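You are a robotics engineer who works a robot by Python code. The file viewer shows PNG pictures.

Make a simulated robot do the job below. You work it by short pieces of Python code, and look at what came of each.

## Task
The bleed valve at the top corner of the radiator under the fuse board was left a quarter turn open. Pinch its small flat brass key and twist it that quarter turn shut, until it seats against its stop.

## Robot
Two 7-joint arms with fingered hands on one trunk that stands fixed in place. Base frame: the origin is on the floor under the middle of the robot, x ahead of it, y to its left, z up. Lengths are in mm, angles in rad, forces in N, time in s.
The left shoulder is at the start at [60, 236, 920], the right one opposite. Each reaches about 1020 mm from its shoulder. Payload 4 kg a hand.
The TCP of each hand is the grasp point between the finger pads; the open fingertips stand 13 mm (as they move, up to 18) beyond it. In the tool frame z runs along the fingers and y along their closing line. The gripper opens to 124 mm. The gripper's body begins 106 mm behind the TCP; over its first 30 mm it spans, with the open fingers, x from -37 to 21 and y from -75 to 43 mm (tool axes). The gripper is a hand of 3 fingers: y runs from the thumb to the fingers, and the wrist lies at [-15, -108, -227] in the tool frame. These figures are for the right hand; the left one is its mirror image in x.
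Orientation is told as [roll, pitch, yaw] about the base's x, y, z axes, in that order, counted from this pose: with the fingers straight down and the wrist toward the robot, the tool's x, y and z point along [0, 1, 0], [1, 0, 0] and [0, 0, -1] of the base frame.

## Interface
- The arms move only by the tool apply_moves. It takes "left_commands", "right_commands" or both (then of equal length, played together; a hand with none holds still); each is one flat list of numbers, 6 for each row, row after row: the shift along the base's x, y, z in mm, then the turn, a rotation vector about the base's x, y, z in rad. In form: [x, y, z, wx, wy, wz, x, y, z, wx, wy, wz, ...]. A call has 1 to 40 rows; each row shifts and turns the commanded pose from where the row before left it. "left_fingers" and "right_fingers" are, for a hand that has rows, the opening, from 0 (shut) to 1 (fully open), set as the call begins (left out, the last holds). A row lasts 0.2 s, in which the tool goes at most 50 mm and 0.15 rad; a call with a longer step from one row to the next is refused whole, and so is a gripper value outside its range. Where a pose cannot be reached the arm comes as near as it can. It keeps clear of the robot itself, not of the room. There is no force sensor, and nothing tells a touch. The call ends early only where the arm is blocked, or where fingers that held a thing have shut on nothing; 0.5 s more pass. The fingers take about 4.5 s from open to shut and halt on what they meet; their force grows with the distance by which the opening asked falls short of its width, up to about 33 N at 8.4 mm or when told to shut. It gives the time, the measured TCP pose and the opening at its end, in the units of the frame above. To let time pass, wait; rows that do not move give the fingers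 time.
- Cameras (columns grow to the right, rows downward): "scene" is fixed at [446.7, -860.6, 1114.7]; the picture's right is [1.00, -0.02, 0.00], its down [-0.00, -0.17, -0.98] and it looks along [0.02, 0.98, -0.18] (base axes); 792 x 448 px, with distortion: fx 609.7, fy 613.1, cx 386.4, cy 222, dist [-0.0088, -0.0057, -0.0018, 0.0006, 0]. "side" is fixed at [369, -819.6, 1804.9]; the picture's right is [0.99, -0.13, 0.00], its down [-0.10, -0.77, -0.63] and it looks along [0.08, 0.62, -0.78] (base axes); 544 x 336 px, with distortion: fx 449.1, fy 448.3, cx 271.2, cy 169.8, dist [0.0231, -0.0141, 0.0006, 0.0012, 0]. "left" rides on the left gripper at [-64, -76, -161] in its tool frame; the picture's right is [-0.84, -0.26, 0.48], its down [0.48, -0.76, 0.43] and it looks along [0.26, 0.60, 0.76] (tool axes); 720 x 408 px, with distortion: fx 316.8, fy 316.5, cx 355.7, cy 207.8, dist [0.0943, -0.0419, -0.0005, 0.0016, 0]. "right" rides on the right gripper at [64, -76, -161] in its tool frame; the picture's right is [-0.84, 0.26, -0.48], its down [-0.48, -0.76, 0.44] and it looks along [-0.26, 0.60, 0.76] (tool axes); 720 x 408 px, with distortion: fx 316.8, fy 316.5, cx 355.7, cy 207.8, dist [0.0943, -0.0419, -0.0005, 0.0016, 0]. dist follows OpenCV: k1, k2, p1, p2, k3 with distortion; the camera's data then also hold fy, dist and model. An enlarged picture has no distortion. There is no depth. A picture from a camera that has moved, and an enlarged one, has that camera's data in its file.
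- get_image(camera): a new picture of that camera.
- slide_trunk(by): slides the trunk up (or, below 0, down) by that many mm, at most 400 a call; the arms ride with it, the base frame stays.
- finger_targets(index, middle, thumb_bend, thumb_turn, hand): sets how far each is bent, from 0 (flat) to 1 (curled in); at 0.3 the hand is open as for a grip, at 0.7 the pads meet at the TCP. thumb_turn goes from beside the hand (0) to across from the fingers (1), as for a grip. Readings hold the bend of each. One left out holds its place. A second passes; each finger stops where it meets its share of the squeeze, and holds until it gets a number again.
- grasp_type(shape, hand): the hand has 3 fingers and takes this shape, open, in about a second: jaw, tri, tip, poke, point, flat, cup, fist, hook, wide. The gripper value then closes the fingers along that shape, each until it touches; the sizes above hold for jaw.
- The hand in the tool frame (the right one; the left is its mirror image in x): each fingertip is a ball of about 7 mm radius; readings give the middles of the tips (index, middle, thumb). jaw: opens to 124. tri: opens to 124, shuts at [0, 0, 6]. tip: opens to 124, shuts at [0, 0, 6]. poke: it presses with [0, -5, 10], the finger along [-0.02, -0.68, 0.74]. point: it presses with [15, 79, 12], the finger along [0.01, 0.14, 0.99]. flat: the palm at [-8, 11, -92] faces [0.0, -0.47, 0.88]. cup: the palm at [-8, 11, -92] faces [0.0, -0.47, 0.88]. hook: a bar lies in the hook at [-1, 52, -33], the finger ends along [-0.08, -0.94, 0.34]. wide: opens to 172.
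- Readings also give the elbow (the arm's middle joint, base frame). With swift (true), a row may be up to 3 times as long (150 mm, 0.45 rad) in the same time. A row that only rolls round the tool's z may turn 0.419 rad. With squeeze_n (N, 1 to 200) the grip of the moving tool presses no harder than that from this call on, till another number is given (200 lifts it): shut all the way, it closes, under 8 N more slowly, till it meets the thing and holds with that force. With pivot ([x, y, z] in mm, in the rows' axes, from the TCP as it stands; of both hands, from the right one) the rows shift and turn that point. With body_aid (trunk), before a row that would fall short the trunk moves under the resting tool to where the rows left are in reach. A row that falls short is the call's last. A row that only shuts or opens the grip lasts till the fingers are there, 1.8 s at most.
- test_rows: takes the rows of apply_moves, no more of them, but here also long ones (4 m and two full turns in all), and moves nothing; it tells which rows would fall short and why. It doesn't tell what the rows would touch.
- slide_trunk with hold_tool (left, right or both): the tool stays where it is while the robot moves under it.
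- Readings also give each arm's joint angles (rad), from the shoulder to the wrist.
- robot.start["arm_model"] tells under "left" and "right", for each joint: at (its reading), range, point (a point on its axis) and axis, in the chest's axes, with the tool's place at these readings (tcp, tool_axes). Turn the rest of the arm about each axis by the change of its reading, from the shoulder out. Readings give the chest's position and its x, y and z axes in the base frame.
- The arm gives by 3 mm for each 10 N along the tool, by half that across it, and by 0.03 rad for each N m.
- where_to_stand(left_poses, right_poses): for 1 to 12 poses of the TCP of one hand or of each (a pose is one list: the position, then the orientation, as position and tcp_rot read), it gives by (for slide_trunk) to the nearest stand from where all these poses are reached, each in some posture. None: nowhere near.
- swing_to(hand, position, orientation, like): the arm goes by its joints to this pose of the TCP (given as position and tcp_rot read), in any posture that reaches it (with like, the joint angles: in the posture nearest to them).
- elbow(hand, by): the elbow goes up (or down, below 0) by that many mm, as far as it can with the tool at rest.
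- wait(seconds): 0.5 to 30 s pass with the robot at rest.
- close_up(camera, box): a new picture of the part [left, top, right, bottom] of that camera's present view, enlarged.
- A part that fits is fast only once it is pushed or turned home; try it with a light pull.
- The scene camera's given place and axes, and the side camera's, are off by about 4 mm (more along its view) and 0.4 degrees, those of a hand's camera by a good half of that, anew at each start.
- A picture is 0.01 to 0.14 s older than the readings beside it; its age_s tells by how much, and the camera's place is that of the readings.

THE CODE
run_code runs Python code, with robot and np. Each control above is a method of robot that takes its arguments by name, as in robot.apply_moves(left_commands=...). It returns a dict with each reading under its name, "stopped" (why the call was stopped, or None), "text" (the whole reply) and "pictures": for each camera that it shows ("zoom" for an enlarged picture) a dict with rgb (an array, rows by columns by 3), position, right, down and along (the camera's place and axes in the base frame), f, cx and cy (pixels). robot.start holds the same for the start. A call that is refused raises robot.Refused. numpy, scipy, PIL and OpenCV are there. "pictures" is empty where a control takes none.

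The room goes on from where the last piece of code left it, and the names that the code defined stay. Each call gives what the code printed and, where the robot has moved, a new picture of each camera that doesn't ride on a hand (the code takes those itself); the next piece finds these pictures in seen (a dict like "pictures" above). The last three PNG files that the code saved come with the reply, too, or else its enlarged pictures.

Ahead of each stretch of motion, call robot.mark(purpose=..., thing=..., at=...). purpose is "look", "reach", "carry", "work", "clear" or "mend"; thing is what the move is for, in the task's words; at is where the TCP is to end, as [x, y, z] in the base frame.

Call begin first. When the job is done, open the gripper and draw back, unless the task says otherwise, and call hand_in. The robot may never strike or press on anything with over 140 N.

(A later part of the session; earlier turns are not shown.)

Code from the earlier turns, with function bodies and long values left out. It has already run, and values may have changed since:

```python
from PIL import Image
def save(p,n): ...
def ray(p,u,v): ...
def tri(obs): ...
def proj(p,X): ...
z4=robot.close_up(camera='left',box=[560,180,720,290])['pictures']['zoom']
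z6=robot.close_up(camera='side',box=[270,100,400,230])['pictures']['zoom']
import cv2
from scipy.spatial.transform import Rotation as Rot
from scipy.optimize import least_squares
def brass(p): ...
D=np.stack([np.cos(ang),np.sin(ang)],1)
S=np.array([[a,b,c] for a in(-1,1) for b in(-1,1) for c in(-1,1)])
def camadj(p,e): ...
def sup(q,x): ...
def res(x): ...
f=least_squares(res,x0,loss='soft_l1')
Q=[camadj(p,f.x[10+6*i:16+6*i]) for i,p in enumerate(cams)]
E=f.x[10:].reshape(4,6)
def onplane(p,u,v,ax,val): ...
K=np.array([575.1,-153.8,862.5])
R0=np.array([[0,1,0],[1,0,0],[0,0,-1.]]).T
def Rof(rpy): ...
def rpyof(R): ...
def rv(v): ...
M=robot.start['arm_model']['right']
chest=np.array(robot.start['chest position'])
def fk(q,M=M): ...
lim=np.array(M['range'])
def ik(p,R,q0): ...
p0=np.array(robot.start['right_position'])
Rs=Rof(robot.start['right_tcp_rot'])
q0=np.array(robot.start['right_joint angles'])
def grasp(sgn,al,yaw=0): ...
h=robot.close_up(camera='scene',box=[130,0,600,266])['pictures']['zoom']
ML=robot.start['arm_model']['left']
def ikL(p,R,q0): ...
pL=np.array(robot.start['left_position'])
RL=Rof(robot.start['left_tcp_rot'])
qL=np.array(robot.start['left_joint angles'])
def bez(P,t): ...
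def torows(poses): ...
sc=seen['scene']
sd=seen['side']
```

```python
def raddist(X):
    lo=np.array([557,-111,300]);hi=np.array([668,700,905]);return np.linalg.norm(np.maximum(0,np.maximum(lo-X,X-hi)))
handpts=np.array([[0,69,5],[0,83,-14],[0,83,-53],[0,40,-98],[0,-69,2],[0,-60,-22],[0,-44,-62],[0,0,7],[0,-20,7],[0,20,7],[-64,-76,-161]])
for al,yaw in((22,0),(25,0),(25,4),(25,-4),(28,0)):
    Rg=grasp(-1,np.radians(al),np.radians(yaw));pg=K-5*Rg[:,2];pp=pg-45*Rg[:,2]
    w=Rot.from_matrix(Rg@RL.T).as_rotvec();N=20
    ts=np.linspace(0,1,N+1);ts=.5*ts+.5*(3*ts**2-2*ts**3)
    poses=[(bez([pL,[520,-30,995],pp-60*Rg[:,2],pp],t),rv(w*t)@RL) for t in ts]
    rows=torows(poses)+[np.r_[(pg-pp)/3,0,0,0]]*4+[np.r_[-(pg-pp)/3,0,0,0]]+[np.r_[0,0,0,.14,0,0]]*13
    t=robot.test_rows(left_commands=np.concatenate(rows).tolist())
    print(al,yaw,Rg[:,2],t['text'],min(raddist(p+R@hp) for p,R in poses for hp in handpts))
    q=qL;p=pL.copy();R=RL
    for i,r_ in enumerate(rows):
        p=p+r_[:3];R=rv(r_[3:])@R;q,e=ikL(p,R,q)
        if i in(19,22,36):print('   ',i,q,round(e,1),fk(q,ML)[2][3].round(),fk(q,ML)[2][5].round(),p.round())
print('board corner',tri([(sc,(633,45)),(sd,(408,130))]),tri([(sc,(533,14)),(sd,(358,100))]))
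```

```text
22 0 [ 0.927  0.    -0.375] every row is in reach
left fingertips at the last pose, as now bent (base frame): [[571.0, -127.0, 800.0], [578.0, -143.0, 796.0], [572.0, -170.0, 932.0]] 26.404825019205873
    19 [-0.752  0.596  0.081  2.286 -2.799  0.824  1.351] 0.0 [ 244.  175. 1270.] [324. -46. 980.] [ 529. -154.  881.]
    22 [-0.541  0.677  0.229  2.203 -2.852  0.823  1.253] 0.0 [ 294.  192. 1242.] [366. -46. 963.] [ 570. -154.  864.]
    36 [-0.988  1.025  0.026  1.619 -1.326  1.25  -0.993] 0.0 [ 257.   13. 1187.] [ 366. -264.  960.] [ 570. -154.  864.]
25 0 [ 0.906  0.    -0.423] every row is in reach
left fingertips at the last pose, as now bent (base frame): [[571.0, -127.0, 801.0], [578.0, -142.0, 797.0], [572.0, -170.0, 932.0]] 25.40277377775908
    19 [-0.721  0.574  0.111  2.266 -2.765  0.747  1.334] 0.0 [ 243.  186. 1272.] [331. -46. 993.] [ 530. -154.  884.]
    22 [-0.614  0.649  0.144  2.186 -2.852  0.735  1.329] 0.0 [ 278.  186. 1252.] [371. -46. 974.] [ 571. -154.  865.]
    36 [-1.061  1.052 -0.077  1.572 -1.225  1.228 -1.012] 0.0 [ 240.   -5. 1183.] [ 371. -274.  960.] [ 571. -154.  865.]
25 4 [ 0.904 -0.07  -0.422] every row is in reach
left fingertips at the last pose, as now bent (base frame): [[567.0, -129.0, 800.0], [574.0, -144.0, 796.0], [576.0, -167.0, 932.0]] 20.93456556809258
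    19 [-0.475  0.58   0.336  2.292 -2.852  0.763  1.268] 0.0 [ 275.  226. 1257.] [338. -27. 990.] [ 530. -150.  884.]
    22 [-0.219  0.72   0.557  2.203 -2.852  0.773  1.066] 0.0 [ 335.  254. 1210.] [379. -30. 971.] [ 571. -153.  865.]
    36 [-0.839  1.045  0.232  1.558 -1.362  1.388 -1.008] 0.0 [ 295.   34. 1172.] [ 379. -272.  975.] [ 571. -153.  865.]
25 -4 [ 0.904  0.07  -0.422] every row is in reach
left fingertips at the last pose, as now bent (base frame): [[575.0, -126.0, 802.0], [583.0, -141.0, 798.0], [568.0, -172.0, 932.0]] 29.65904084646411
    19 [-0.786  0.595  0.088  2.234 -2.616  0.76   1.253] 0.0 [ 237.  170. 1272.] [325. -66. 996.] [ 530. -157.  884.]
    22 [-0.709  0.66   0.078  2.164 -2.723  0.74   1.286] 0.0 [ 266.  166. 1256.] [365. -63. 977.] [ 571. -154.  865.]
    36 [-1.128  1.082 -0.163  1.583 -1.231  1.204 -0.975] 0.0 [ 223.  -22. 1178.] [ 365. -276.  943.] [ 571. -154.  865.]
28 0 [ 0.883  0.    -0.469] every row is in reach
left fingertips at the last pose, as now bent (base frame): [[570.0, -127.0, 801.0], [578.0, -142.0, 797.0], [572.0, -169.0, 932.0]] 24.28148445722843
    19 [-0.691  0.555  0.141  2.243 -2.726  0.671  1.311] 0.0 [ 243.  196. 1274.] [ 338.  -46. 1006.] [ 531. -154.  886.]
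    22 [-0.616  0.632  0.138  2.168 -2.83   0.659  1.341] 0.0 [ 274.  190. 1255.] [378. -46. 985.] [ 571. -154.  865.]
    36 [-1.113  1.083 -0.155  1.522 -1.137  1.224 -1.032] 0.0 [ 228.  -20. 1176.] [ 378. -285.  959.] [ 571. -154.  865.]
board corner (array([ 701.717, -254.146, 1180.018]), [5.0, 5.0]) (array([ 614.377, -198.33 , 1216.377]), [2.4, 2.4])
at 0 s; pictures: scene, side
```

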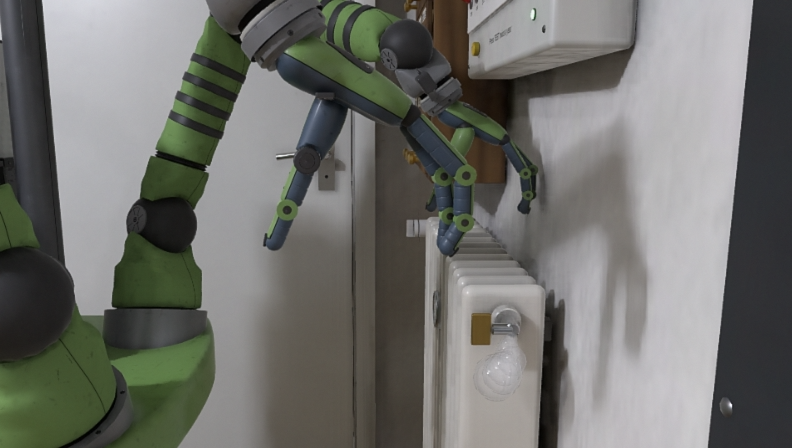

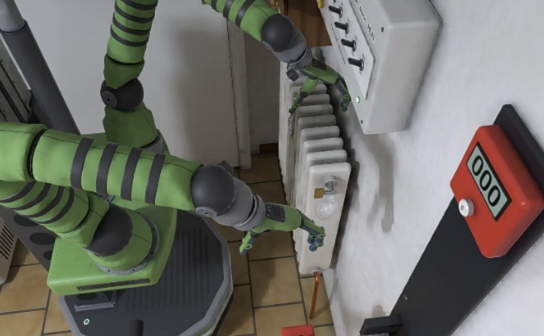

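```python
Rg=grasp(-1,np.radians(20),np.radians(-6));pg=K-6*Rg[:,2];pp=pg-42*Rg[:,2]
w=Rot.from_matrix(Rg@RL.T).as_rotvec();N=20
ts=np.linspace(0,1,N+1);ts=.5*ts+.5*(3*ts**2-2*ts**3)
poses=[(bez([pL,[520,-30,995],pp-55*Rg[:,2],pp],t),rv(w*t)@RL) for t in ts]
rows=torows(poses)
t=robot.test_rows(left_commands=np.concatenate(rows+[np.r_[(pg-pp)/3,0,0,0]]*3+[np.r_[0,0,0,.14,0,0]]*13).tolist())
cl=min(raddist(p+R@hp) for p,R in poses for hp in handpts)
print(t['text'],cl,pp)
if 'every row' in t['text'] and cl>15:
    robot.mark(purpose='reach',thing='brass key of the bleed valve',at=pp.tolist())
    r=robot.apply_moves(left_commands=np.concatenate(rows).tolist(),left_fingers=0.23)
    print(r['text'])
    a=robot.close_up(camera='scene',box=[340,250,560,374])['pictures']['zoom'];save(a,'a.png')
    b=robot.close_up(camera='right',box=[20,40,260,200])['pictures']['zoom'];save(b,'b.png')
    c=robot.get_image(camera='left')['pictures']['left'];save(c,'c.png')
```

```text
every row is in reach
left fingertips at the last pose, as now bent (base frame): [[578.0, -125.0, 802.0], [583.0, -141.0, 798.0], [564.0, -172.0, 931.0]] 31.666563935263298 [ 530.242 -158.817  878.827]
clock: 5.3
left_position: [529.9, -158.8, 879.7]
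left_tcp_rot: [1.221, 0.041, -1.473]
left_finger_gap: 30.1
left_shape: jaw
left_bend: [0.61, 0.61, 0.6, 1.0]
left_fingertips: [[-7.5, 20.9, 5.1], [8.6, 20.9, 4.3], [-0.4, -23.2, 7.7]]
left_joint angles: [-0.86, 0.639, 0.033, 2.25, -2.611, 0.885, 1.264]
left_elbow: [234.3, 141.9, 1267.5]
right_position: [435.0, -383.4, 1018.4]
right_tcp_rot: [0.0, 0.001, 0.001]
right_finger_gap: 123.6
right_shape: jaw
right_bend: [0.3, 0.3, 0.3, 0.98]
right_fingertips: [[8.2, 68.2, 5.4], [-9.0, 69.2, 5.0], [0.1, -69.6, 2.1]]
right_joint angles: [0.482, -0.372, 0.232, 2.096, -0.068, 0.698, -0.316]
right_elbow: [-34.5, -311.4, 1299.8]
left joints allow a turn about the tool's z of: [0.698, -1.92]
trunk travel left (down, up): [-283.0, 307.0]
chest position: [0.6, -0.3, 920.5]
chest axes: [[1.0, 0.0, -0.0009], [0.0, 1.0, 0.001], [0.0009, -0.001, 1.0]]
at 5 s; pictures: scene, side, a.png, b.png, c.png
```

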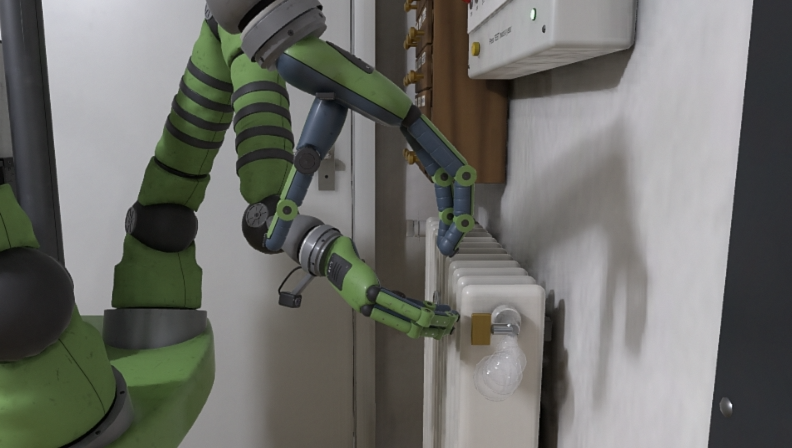

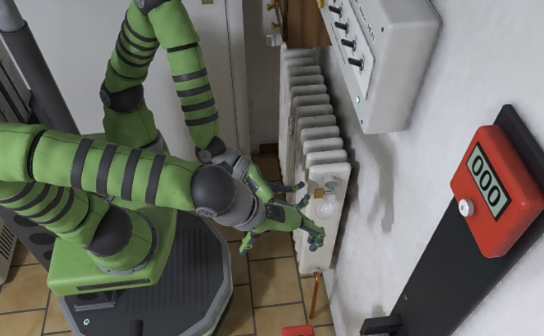

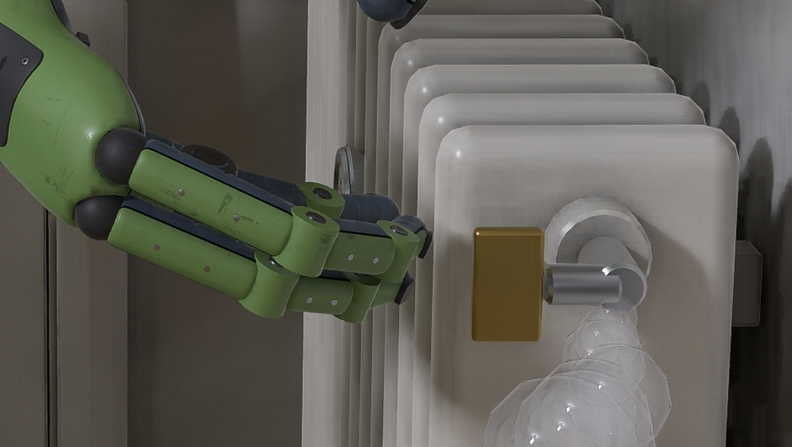

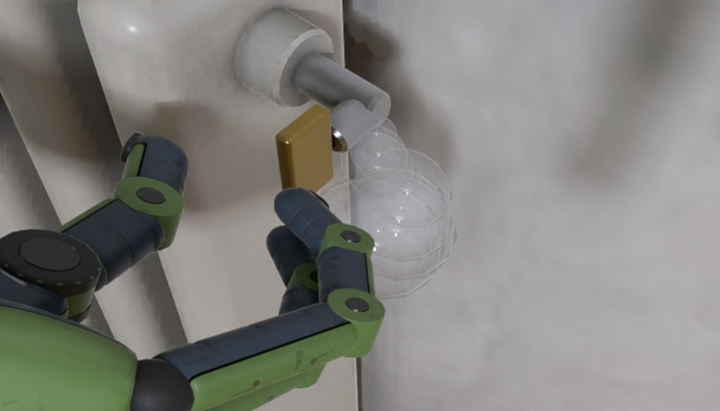

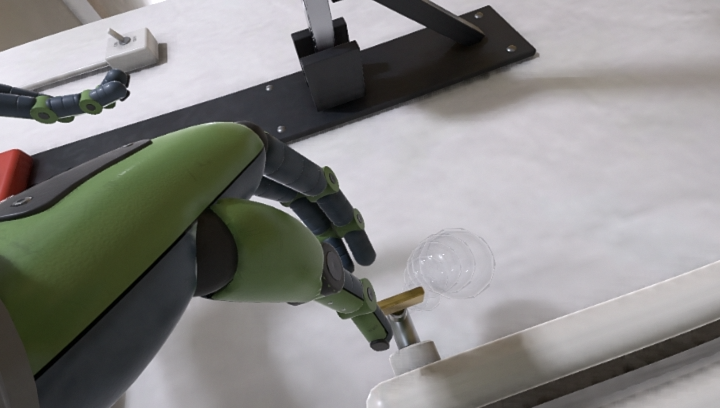

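```python
def pose(r): return np.array(r['left_position']),Rof(r['left_tcp_rot'])
def tips(r):
    p,R=pose(r);return p+np.array(r['left_fingertips'])@R.T
def overlay(p,e,r,name,th=0):
    q=camadj(p,e);im=np.ascontiguousarray(np.asarray(p['rgb']).astype(np.uint8))
    for T in tips(r):
        d=T-q['position'];d/=np.linalg.norm(d);u=np.cross(d,[0,0,1.]);u/=np.linalg.norm(u);v=np.cross(d,u)
        cv2.polylines(im,[(proj(q,T+7*(D[:,:1]*u+D[:,1:]*v))*16).astype(np.int32)],True,(255,0,0),1,cv2.LINE_AA,4)
    C=K+(S*f.x[6:9])@rv([th,0,0]).T;uv=proj(q,C)
    for i in range(8):
        for j in range(i):
            if np.abs(S[i]-S[j]).sum()==2: cv2.line(im,tuple((uv[i]*16).astype(int).tolist()),tuple((uv[j]*16).astype(int).tolist()),(0,255,255),1,cv2.LINE_AA,4)
    Image.fromarray(im).save(name)
a=robot.close_up(camera='scene',box=[410,290,542,365])['pictures']['zoom']
b=robot.close_up(camera='right',box=[40,60,180,160])['pictures']['zoom']
c=robot.close_up(camera='left',box=[300,240,500,360])['pictures']['zoom']
overlay(a,E[0],r,'a.png');overlay(b,E[2],r,'b.png');overlay(c,np.zeros(6),r,'c.png');print(tips(r))
```

```text
[[ 534.114 -179.007  870.057]
 [ 538.919 -179.17   885.443]
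 [ 534.687 -134.914  877.639]]
at 5 s; pictures: a.png, b.png, c.png
```

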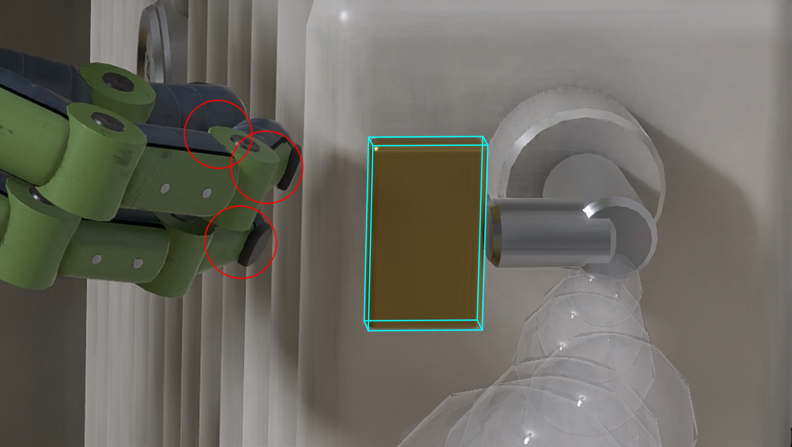

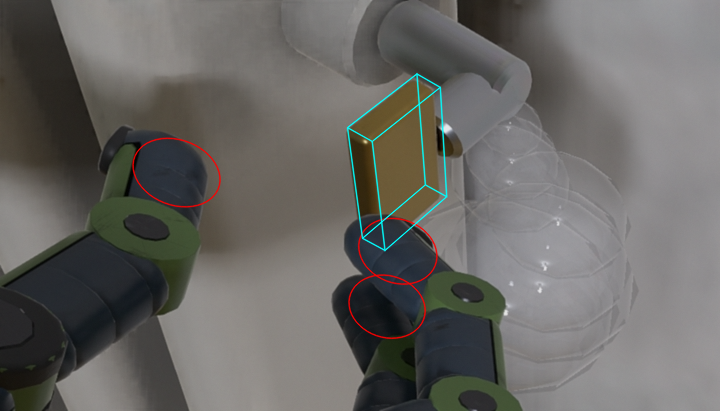

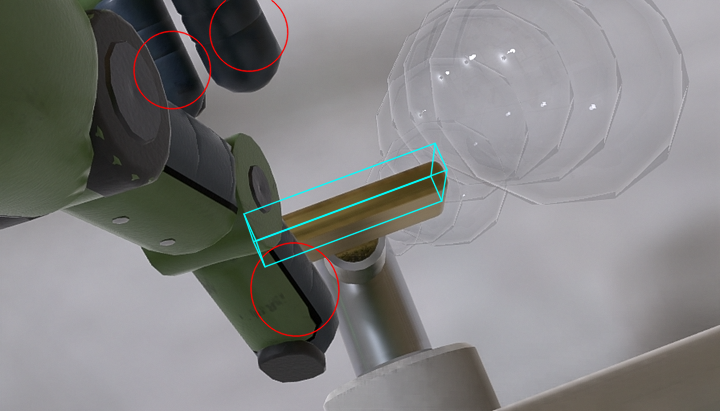

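```python
save(c,'c_raw.png')
m=brass(c);cv2.fillPoly(m,[np.array([[320,256],[445,215],[445,300],[320,300]])],0);m[:,:290]=0
n,lab,st,_=cv2.connectedComponentsWithStats(m);k=1+np.argmax(st[1:,4])
pc=cv2.convexHull(np.argwhere(lab==k)[:,::-1].astype(np.int32))[:,0].astype(float);print(pc)
def frame(p): return np.stack([p['right'],p['down'],p['along']],1)
T=frame(c)@frame(z4).T
edge=np.array([[283,216],[360,188],[432,161],[446,172],[447,186],[441,213],[380,236],[315,260]],float)
ang2=np.linspace(0,2*np.pi,720,endpoint=False);D2=np.stack([np.cos(ang2),np.sin(ang2)],1)
def sup2(q,x):
    C=x[:3]+(S*(x[6:9]-x[9]))@Rot.from_euler('xyz',x[3:6]).as_matrix().T
    uv=proj(q,C);rr=x[9]*q['f']/((C-q['position'])@q['along'])
    return (uv@D2.T+rr[:,None]).max(0)
def res2(x):
    e=x[28:34];q=camadj(c,np.r_[T@e[:3]+x[34:37],T@e[3:]])
    return np.r_[res(x[:34]),(edge@D2.T-sup2(q,x)).max(1)/1.5,x[34:37]/.6]
f2=least_squares(res2,np.r_[f.x,0,0,0],loss='soft_l1');print(f2.x[:10],f2.cost,f2.fun[-11:]);print(f2.x[10:34].reshape(4,6))
print(np.sqrt(np.diag(np.linalg.inv(f2.jac.T@f2.jac)))[:10])
K=f2.x[:3].copy();E=f2.x[10:34].reshape(4,6)
def EL(c):
    T=frame(c)@frame(z4).T;return np.r_[T@E[3,:3],T@E[3,3:]]
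overlay(b,E[2],r,'b.png');overlay(c,EL(c),r,'c.png')
```

```text
[[446. 183.]
 [445. 186.]
 [441. 190.]
 [357. 224.]
 [306. 241.]
 [302. 242.]
 [300. 242.]
 [297. 239.]
 [290. 230.]
 [290. 214.]
 [291. 213.]
 [299. 210.]
 [345. 193.]
 [424. 164.]
 [431. 162.]
 [435. 162.]
 [437. 163.]
 [441. 167.]
 [443. 171.]
 [445. 176.]
 [446. 180.]]
[ 575.591 -153.062  861.758    0.003    0.005    0.004   11.678    2.763
   19.694    1.768] 5.163459471373546 [-0.067 -0.26   0.246  0.209 -0.262  0.111 -0.035  0.016 -0.005 -0.055
  0.053]
[[ 0.36  -0.224  2.015  0.004  0.    -0.001]
 [-0.507  0.407  1.632  0.003  0.002  0.001]
 [-0.653  1.322 -1.661  0.002  0.002  0.002]
 [ 1.156 -0.606 -0.03  -0.001 -0.003 -0.   ]]
[1.316 1.274 1.232 0.004 0.005 0.006 0.134 0.134 0.205 0.371]
at 5 s; pictures: c_raw.png, b.png, c.png
```

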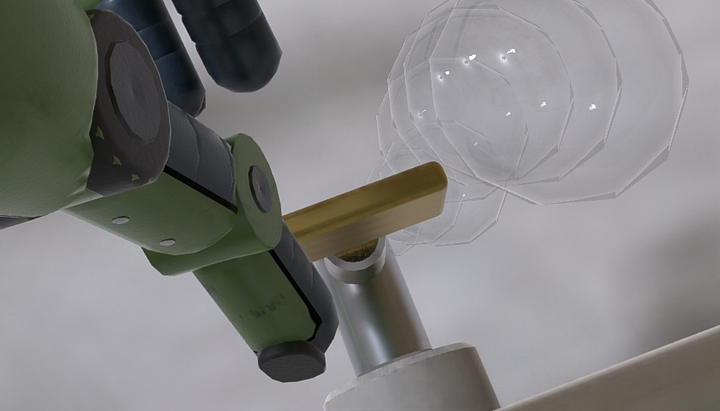

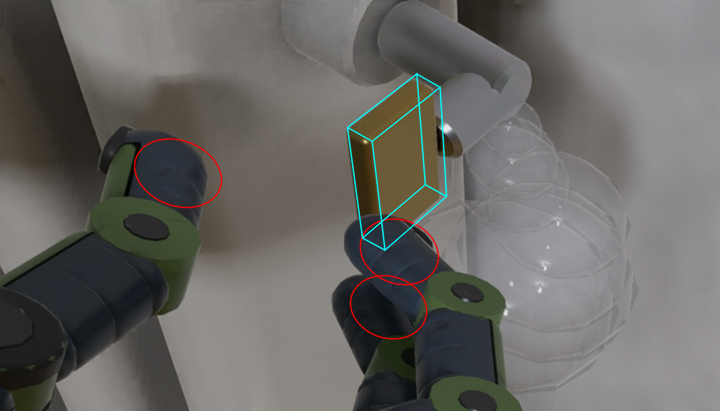

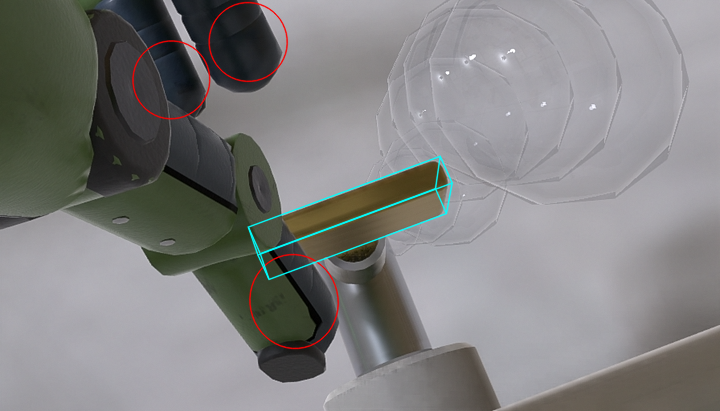

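```python
p,R=pose(r)
pg=K+[-1,0,0]-Rg@[0,-0.7,6.3]
d=pg-(p+pp)/2;print(pg,d)
robot.mark(purpose='reach',thing='brass key of the bleed valve',at=pg.tolist())
r=robot.apply_moves(left_commands=np.concatenate([np.r_[d*k,0,0,0] for k in(.2,.28,.26,.18,.08)]).tolist())
print(r['text']);print(tips(r))
def look(r,th=0,ov=True):
    global a,b,c
    a=robot.close_up(camera='scene',box=[420,285,572,371])['pictures']['zoom']
    b=robot.close_up(camera='right',box=[50,50,190,150])['pictures']['zoom']
    c=robot.close_up(camera='left',box=[280,230,480,350])['pictures']['zoom']
    if ov: overlay(a,E[0],r,'a.png',th);overlay(b,E[2],r,'b.png',th);overlay(c,EL(c),r,'c.png',th)
    else: save(a,'a.png');save(b,'b.png');save(c,'c.png')
look(r)
```

```text
[ 568.772 -154.417  863.876] [ 38.701   4.392 -15.388]
clock: 6.8
left_position: [569.1, -153.2, 863.6]
left_tcp_rot: [1.22, 0.041, -1.473]
left_finger_gap: 30.1
left_shape: jaw
left_bend: [0.61, 0.61, 0.6, 1.0]
left_fingertips: [[-7.5, 20.9, 5.1], [8.6, 20.9, 4.3], [-0.4, -23.2, 7.7]]
left_joint angles: [-0.799, 0.691, 0.003, 2.187, -2.712, 0.857, 1.302]
left_elbow: [258.0, 138.7, 1255.2]
right_position: [435.1, -383.4, 1018.3]
right_tcp_rot: [0.0, 0.001, 0.001]
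right_finger_gap: 123.6
right_shape: jaw
right_bend: [0.3, 0.3, 0.3, 0.98]
right_fingertips: [[8.2, 68.2, 5.4], [-9.0, 69.2, 5.0], [0.1, -69.6, 2.1]]
right_joint angles: [0.482, -0.372, 0.232, 2.096, -0.068, 0.698, -0.316]
right_elbow: [-34.5, -311.4, 1299.8]
left joints allow a turn about the tool's z of: [1.222, -1.92]
trunk travel left (down, up): [-283.0, 307.0]
chest position: [0.7, -0.3, 920.4]
chest axes: [[1.0, 0.0, -0.0011], [0.0, 1.0, 0.001], [0.0011, -0.001, 1.0]]
[[ 573.305 -173.408  853.955]
 [ 578.125 -173.569  869.336]
 [ 573.884 -129.314  861.532]]
at 7 s; pictures: scene, side, a.png, b.png, c.png
```

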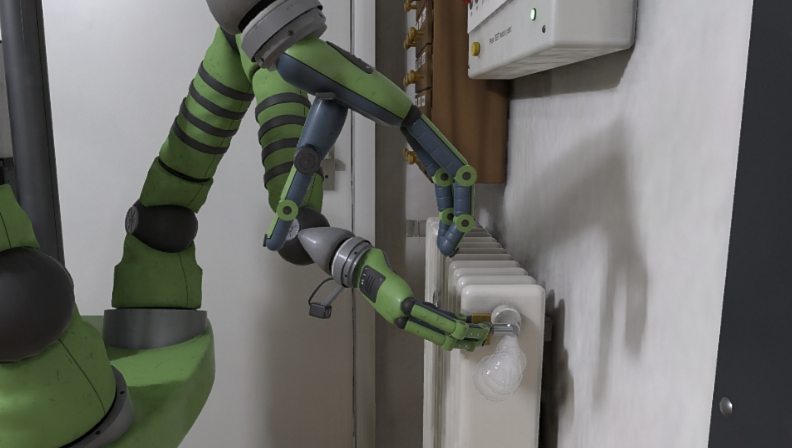

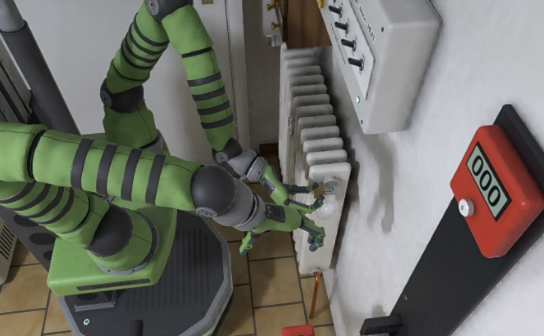

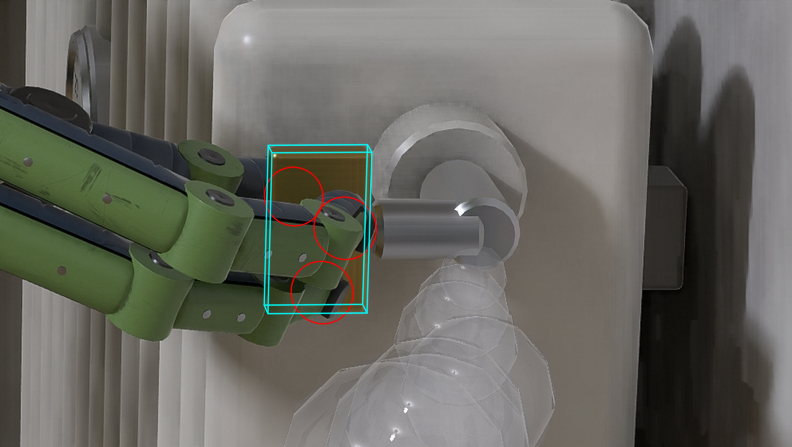

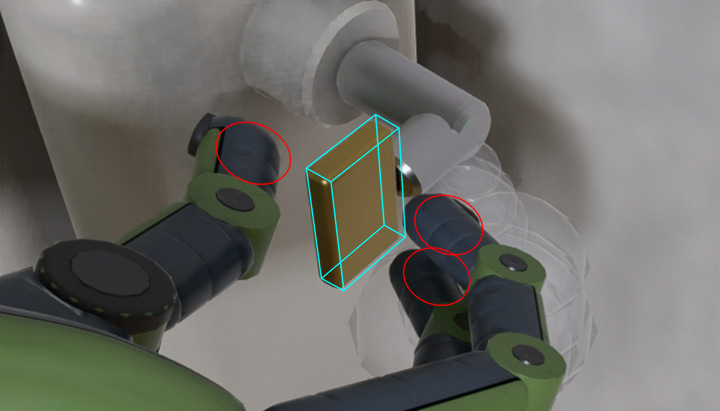

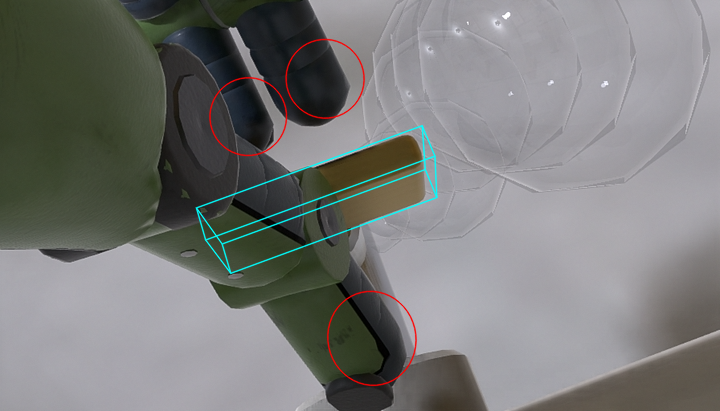

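```python
robot.mark(purpose='reach',thing='brass key of the bleed valve',at=pg.tolist())
r=robot.apply_moves(left_commands=[-0.2,-1.3,0.2,0,0,0]+[0]*6*6,left_fingers=0.0)
print(r['text']);print(tips(r));look(r,ov=False)
```

```text
clock: 8.9
left_position: [566.8, -155.4, 862.3]
left_tcp_rot: [1.218, 0.039, -1.479]
left_finger_gap: 6.1
left_shape: jaw
left_bend: [0.7, 0.67, 0.67, 1.0]
left_fingertips: [[-4.8, 7.1, 4.2], [11.2, 9.9, 6.0], [3.7, -10.0, 6.8]]
left_joint angles: [-0.798, 0.693, 0.005, 2.192, -2.717, 0.857, 1.304]
left_elbow: [258.0, 138.7, 1255.2]
right_position: [435.1, -383.4, 1018.2]
right_tcp_rot: [0.0, 0.001, 0.001]
right_finger_gap: 123.6
right_shape: jaw
right_bend: [0.3, 0.3, 0.3, 0.98]
right_fingertips: [[8.2, 68.2, 5.4], [-9.0, 69.2, 5.0], [0.1, -69.6, 2.1]]
right_joint angles: [0.482, -0.372, 0.232, 2.096, -0.068, 0.698, -0.314]
right_elbow: [-34.5, -311.4, 1299.8]
left joints allow a turn about the tool's z of: [1.222, -1.92]
trunk travel left (down, up): [-283.0, 307.0]
chest position: [0.6, -0.3, 920.3]
chest axes: [[1.0, 0.0, -0.0011], [0.0, 1.0, 0.001], [0.0011, -0.001, 1.0]]
[[ 569.702 -162.024  856.072]
 [ 577.197 -164.708  870.345]
 [ 573.515 -144.791  863.812]]
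at 9 s; pictures: scene, side, a.png, b.png, c.png
```

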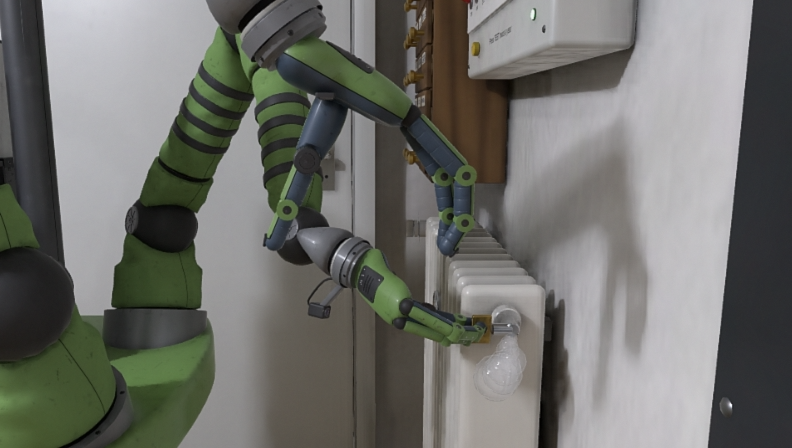

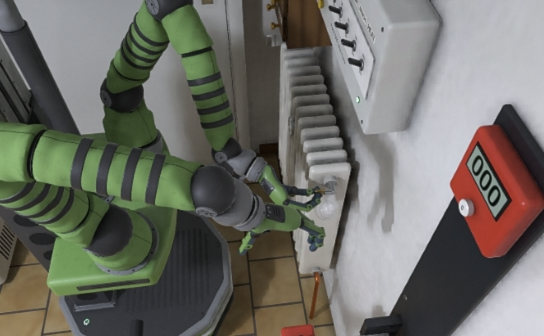

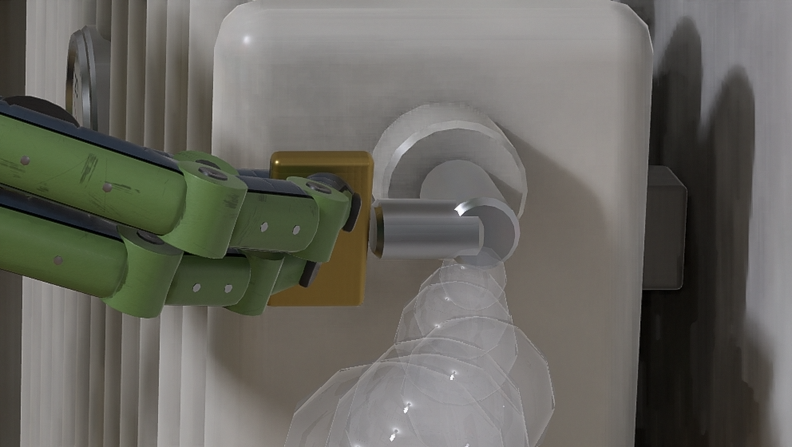

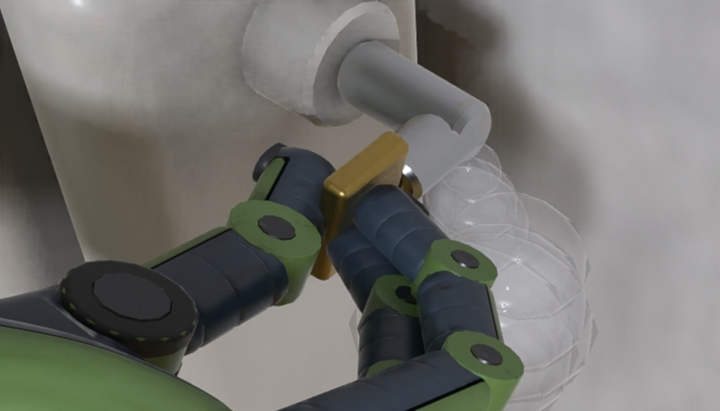

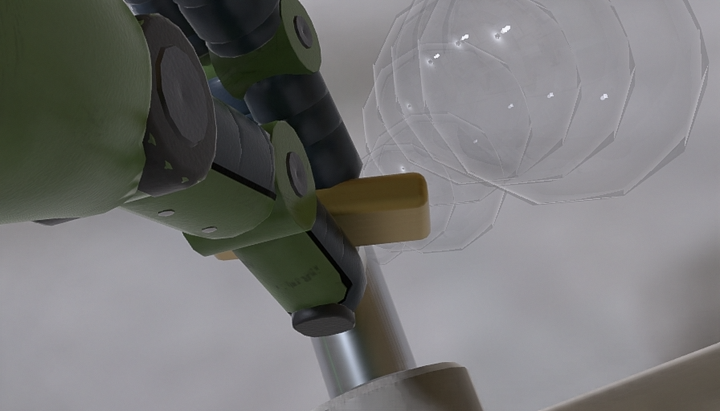

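```python
p,R=pose(r)
piv=K-p;piv[0]=0
piv[1:]+=[-0.5,-0.7]
print(piv)
robot.mark(purpose='work',thing='brass key of the bleed valve',at=(p+piv-rv([np.radians(80),0,0])@piv).tolist())
r=robot.apply_moves(left_commands=np.concatenate([[0,0,0,k,0,0] for k in(.06,.1,.11,.11,.11,.11,.11,.08)]).tolist(),pivot=piv.tolist())
print(r['text']);print(tips(r));look(r,ov=False)
print(np.degrees(Rot.from_matrix(pose(r)[1]@Rg.T).as_rotvec()))
```

```text
[ 0.     1.838 -1.242]
clock: 11.7
left_position: [566.7, -157.3, 862.5]
left_tcp_rot: [1.315, 0.819, -1.448]
left_finger_gap: 6.0
left_shape: jaw
left_bend: [0.7, 0.7, 0.68, 1.0]
left_fingertips: [[-2.9, 8.2, 3.2], [9.9, 7.4, 5.0], [-0.2, -10.6, 8.5]]
left_joint angles: [-1.241, 0.82, -0.374, 1.953, -1.728, 0.532, 0.084]
left_elbow: [177.0, 43.7, 1252.0]
right_position: [435.7, -384.1, 1019.8]
right_tcp_rot: [0.0, 0.001, 0.001]
right_finger_gap: 123.6
right_shape: jaw
right_bend: [0.3, 0.3, 0.3, 0.98]
right_fingertips: [[8.2, 68.2, 5.4], [-9.0, 69.2, 5.0], [0.1, -69.6, 2.1]]
right_joint angles: [0.482, -0.372, 0.232, 2.098, -0.07, 0.696, -0.314]
right_elbow: [-31.5, -312.6, 1304.7]
left joints allow a turn about the tool's z of: [2.967, -2.793]
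trunk travel left (down, up): [-283.0, 307.0]
chest position: [-0.8, -0.7, 920.6]
chest axes: [[1.0, 0.0001, -0.0003], [-0.0001, 1.0, 0.0013], [0.0003, -0.0013, 1.0]]
[[ 569.407 -159.948  854.041]
 [ 575.35  -167.443  862.772]
 [ 573.715 -147.415  868.642]]
[45.108  0.085 -0.907]
at 12 s; pictures: scene, side, a.png, b.png, c.png
```

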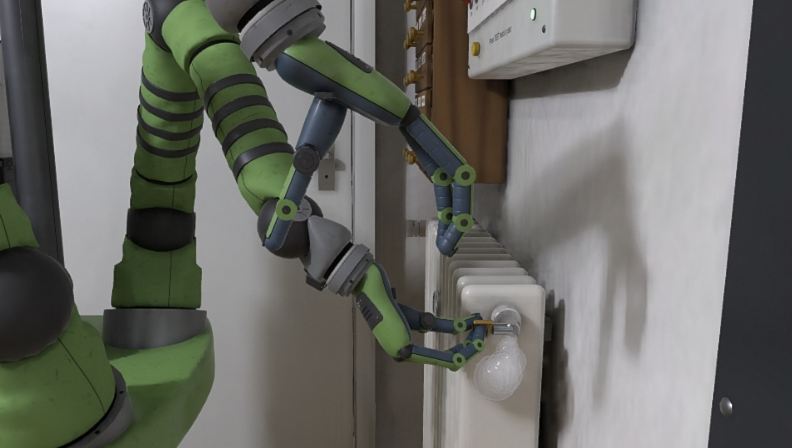

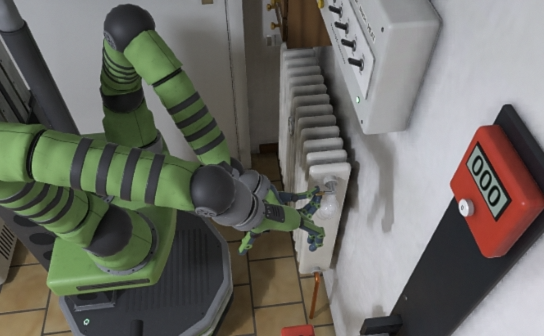

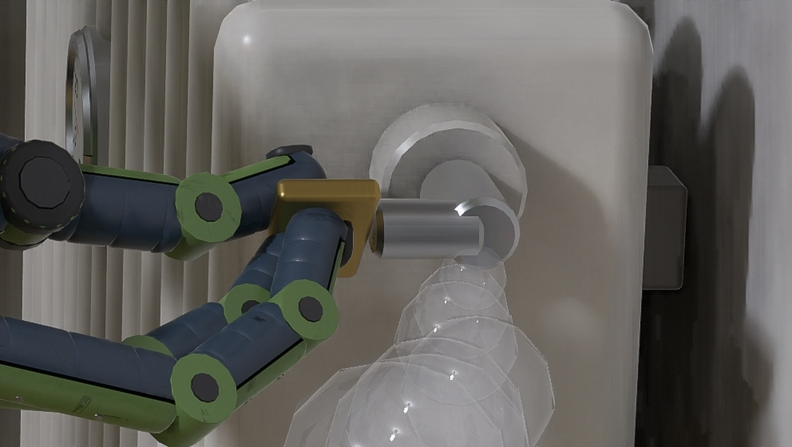

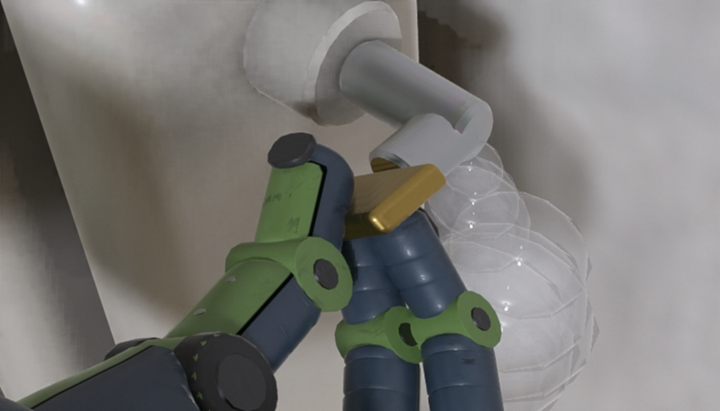

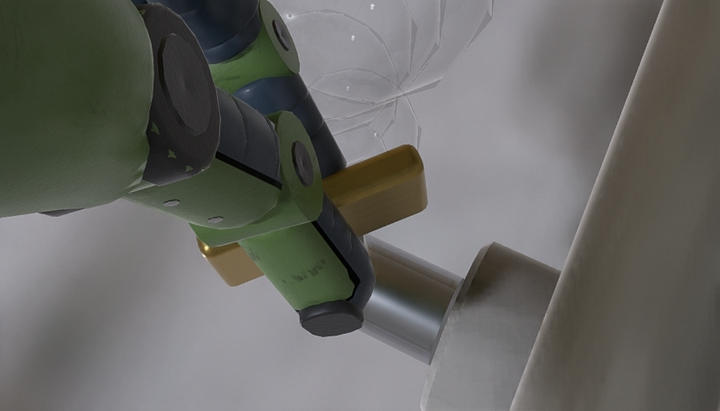

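```python
def keyangle(p,e,uvs,loc):
    q=camadj(p,e)
    s=least_squares(lambda t:(proj(q,K+np.array(loc)@rv([t[0],0,0]).T)-uvs).ravel(),[1.]);return np.degrees(s.x[0]).round(1),s.fun
print(keyangle(a,E[0],np.array([[329,188]]),[[0,0,19.2]]),keyangle(b,E[2],np.array([[408,198]]),[[0,0,19.2]]))
p,R=pose(r)
piv=K-p;piv[0]=0;piv[1:]+=[-1.0,0];print(piv)
robot.mark(purpose='work',thing='brass key of the bleed valve',at=(p+piv-rv([.89,0,0])@piv).tolist())
r=robot.apply_moves(left_commands=np.concatenate([[0.1,0,0,k,0,0] for k in(.07,.11,.11,.11,.11,.11,.1,.08,.05,.04)]).tolist(),pivot=piv.tolist())
print(r['text']);print(tips(r));look(r,ov=False)
print(np.degrees(Rot.from_matrix(pose(r)[1]@Rg.T).as_rotvec()))
```

```text
(np.float64(41.6), array([-0.635,  0.081])) (np.float64(37.6), array([ 4.913, -4.628]))
[ 0.     3.238 -0.742]
clock: 14.6
left_position: [565.7, -155.4, 859.5]
left_tcp_rot: [-2.543, 1.414, 0.939]
left_finger_gap: 4.2
left_shape: jaw
left_bend: [0.7, 0.69, 0.67, 1.0]
left_fingertips: [[-7.9, 8.0, 4.0], [5.3, 8.1, 3.5], [3.7, -11.2, 7.3]]
left_joint angles: [-1.237, 1.065, -0.293, 1.686, -1.237, 1.045, -0.941]
left_elbow: [188.8, -30.5, 1190.4]
right_position: [435.5, -384.2, 1019.9]
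right_tcp_rot: [0.0, 0.001, 0.001]
right_finger_gap: 123.6
right_shape: jaw
right_bend: [0.3, 0.3, 0.3, 0.98]
right_fingertips: [[8.2, 68.2, 5.4], [-9.0, 69.2, 5.0], [0.1, -69.6, 2.1]]
right_joint angles: [0.482, -0.372, 0.234, 2.098, -0.07, 0.696, -0.312]
right_elbow: [-31.5, -312.6, 1304.7]
left joints allow a turn about the tool's z of: [2.443, -3.491]
trunk travel left (down, up): [-283.0, 307.0]
chest position: [-1.0, -1.1, 920.6]
chest axes: [[1.0, -0.0001, -0.0001], [0.0001, 1.0, 0.0016], [0.0001, -0.0016, 1.0]]
[[ 567.514 -145.687  852.809]
 [ 571.516 -158.206  851.485]
 [ 572.755 -157.901  871.179]]
[95.236  0.107 -0.474]
at 15 s; pictures: scene, side, a.png, b.png, c.png
```

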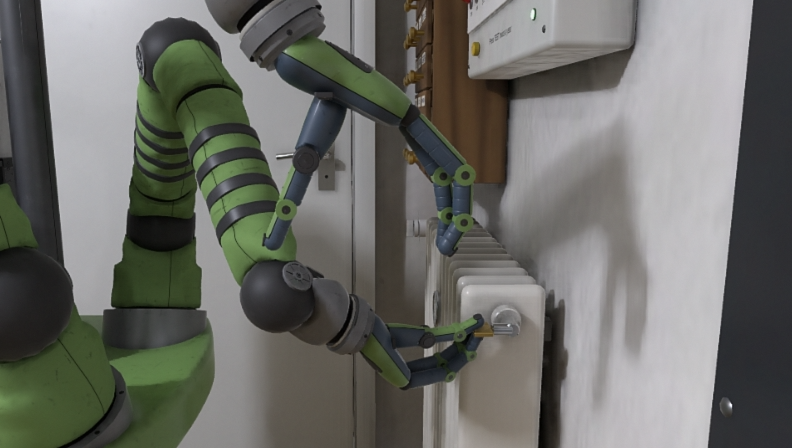

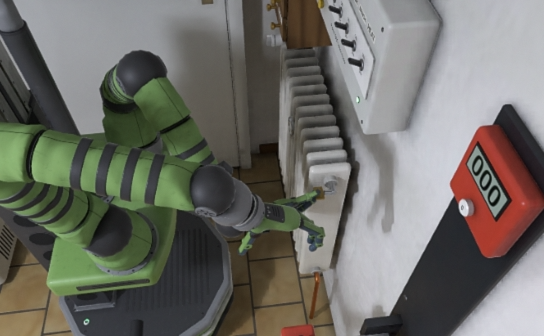

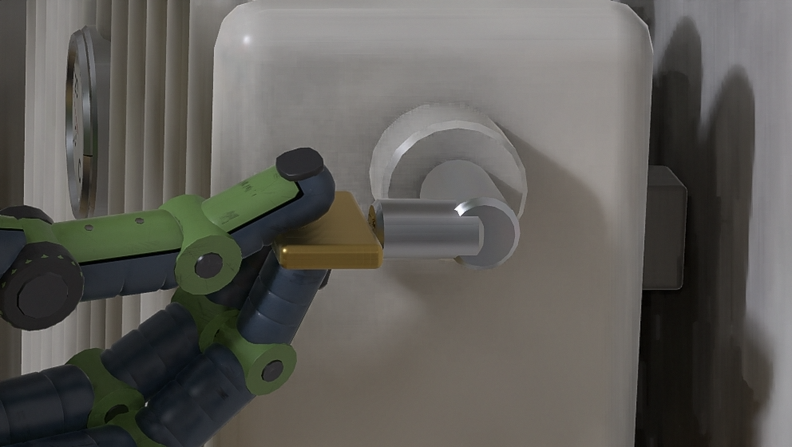

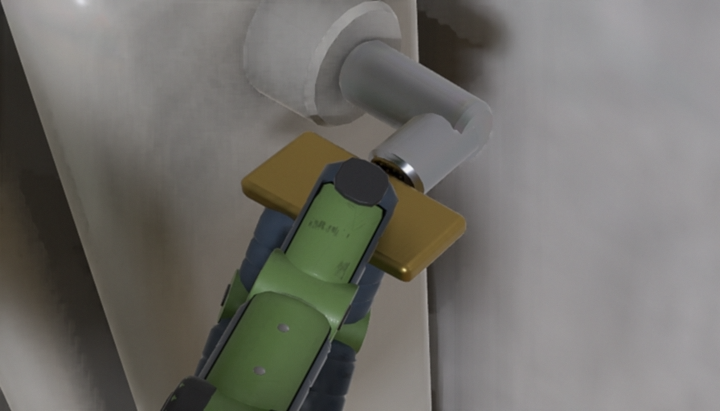

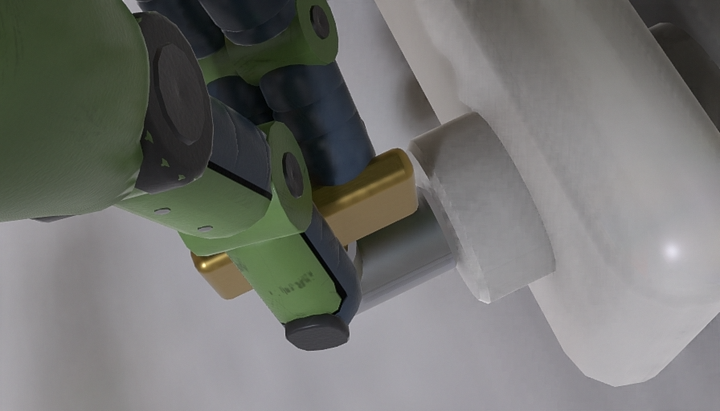

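```python
def measure():
    z=robot.close_up(camera='scene',box=[440,290,572,365])['pictures']['zoom'];save(z,'m.png')
    m=brass(z);m[:,:150]=0;m[:,330:]=0
    ys=np.argwhere(m[:,255:300])[:,0];top,bot=ys.min(),ys.max()
    q=camadj(z,E[0]);out=[]
    for th in(84,87,90,93,96):
        x=f2.x[:10].copy();x[3]+=np.radians(th);s=sup(q,x);out.append((th,round(-s[36],1),round(s[12],1)))
    print(top,bot,out)
measure()
```

```text
190 277 [(84, np.float64(198.3), np.float64(268.6)), (87, np.float64(194.0), np.float64(273.2)), (90, np.float64(189.7), np.float64(277.6)), (93, np.float64(185.5), np.float64(281.9)), (96, np.float64(181.5), np.float64(286.2))]
at 15 s; pictures: m.png
```

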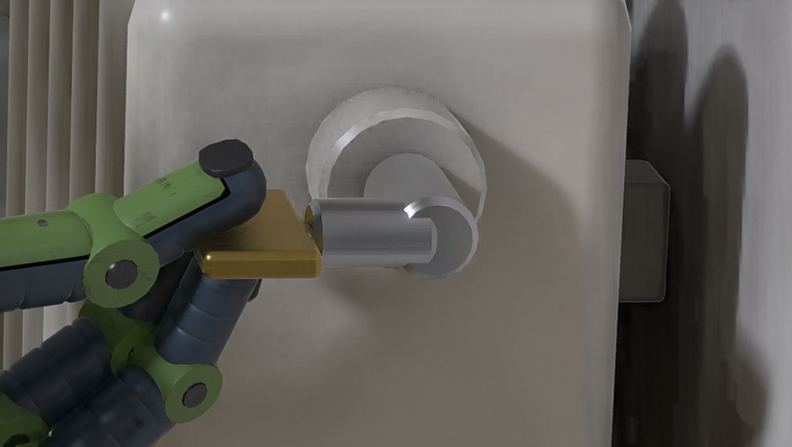

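```python
p,R=pose(r);piv=K-p;piv[0]=0
robot.mark(purpose='work',thing='brass key of the bleed valve',at=p.tolist())
r=robot.apply_moves(left_commands=[0,0,0,.035,0,0]*2,pivot=piv.tolist())
print(r['stopped'],r['left_position'],r['left_finger_gap']);print(tips(r));print(np.degrees(Rot.from_matrix(pose(r)[1]@Rg.T).as_rotvec()));measure()
```

```text
None [565.6, -155.3, 859.4] 4.7
[[ 567.395 -145.131  853.418]
 [ 572.092 -158.045  851.968]
 [ 572.177 -157.393  870.748]]
[99.344  0.252 -0.567]
190 277 [(84, np.float64(198.3), np.float64(268.6)), (87, np.float64(194.0), np.float64(273.2)), (90, np.float64(189.7), np.float64(277.6)), (93, np.float64(185.5), np.float64(281.9)), (96, np.float64(181.5), np.float64(286.2))]
at 16 s; pictures: scene, side, m.png
```

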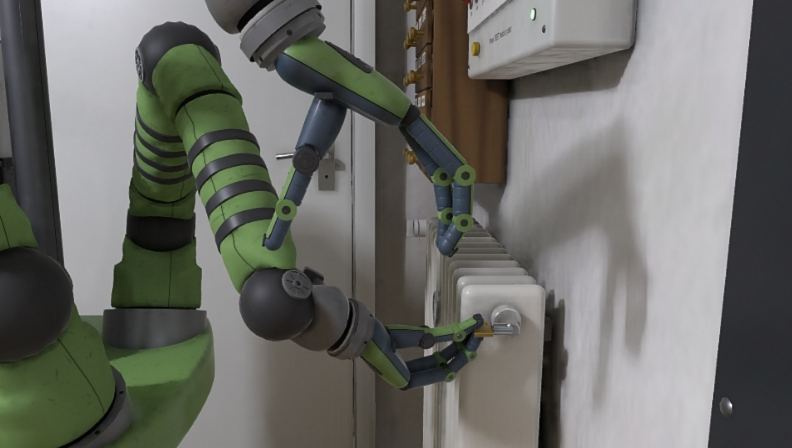

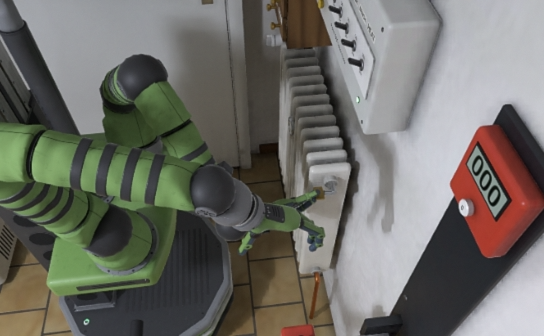

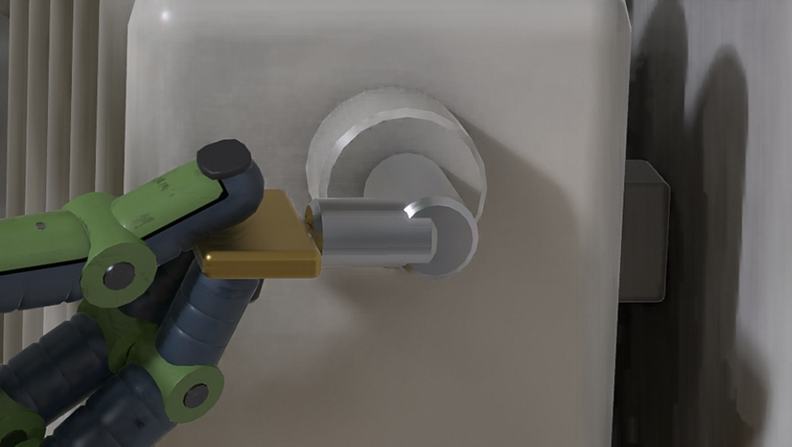

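```python
p,R=pose(r)
back=-90*R[:,2]
robot.mark(purpose='clear',thing='brass key of the bleed valve',at=(p+back).tolist())
r=robot.apply_moves(left_commands=[0]*6,left_fingers=0.28)
print(r['stopped'],r['left_position'],r['left_finger_gap']);print(tips(r));measure()
ks=(.08,.15,.2,.2,.18,.12,.07)
print(back,robot.test_rows(left_commands=np.concatenate([np.r_[back*k,0,0,0] for k in ks]).tolist())['text'])
print(fk(np.array(r['left_joint angles']),ML)[2][5])
```

```text
None [570.0, -154.8, 860.3] 36.0
[[ 574.338 -141.409  838.651]
 [ 579.555 -156.032  836.304]
 [ 575.236 -157.427  887.899]]
190 277 [(84, np.float64(198.3), np.float64(268.6)), (87, np.float64(194.0), np.float64(273.2)), (90, np.float64(189.7), np.float64(277.6)), (93, np.float64(185.5), np.float64(281.9)), (96, np.float64(181.5), np.float64(286.2))]
[-84.312 -28.453 -13.485] every row is in reach
left fingertips at the last pose, as now bent (base frame): [[489.0, -169.0, 825.0], [495.0, -185.0, 822.0], [490.0, -186.0, 873.0]]
[ 352.007 -259.547  927.163]
at 17 s; pictures: scene, side, m.png
```

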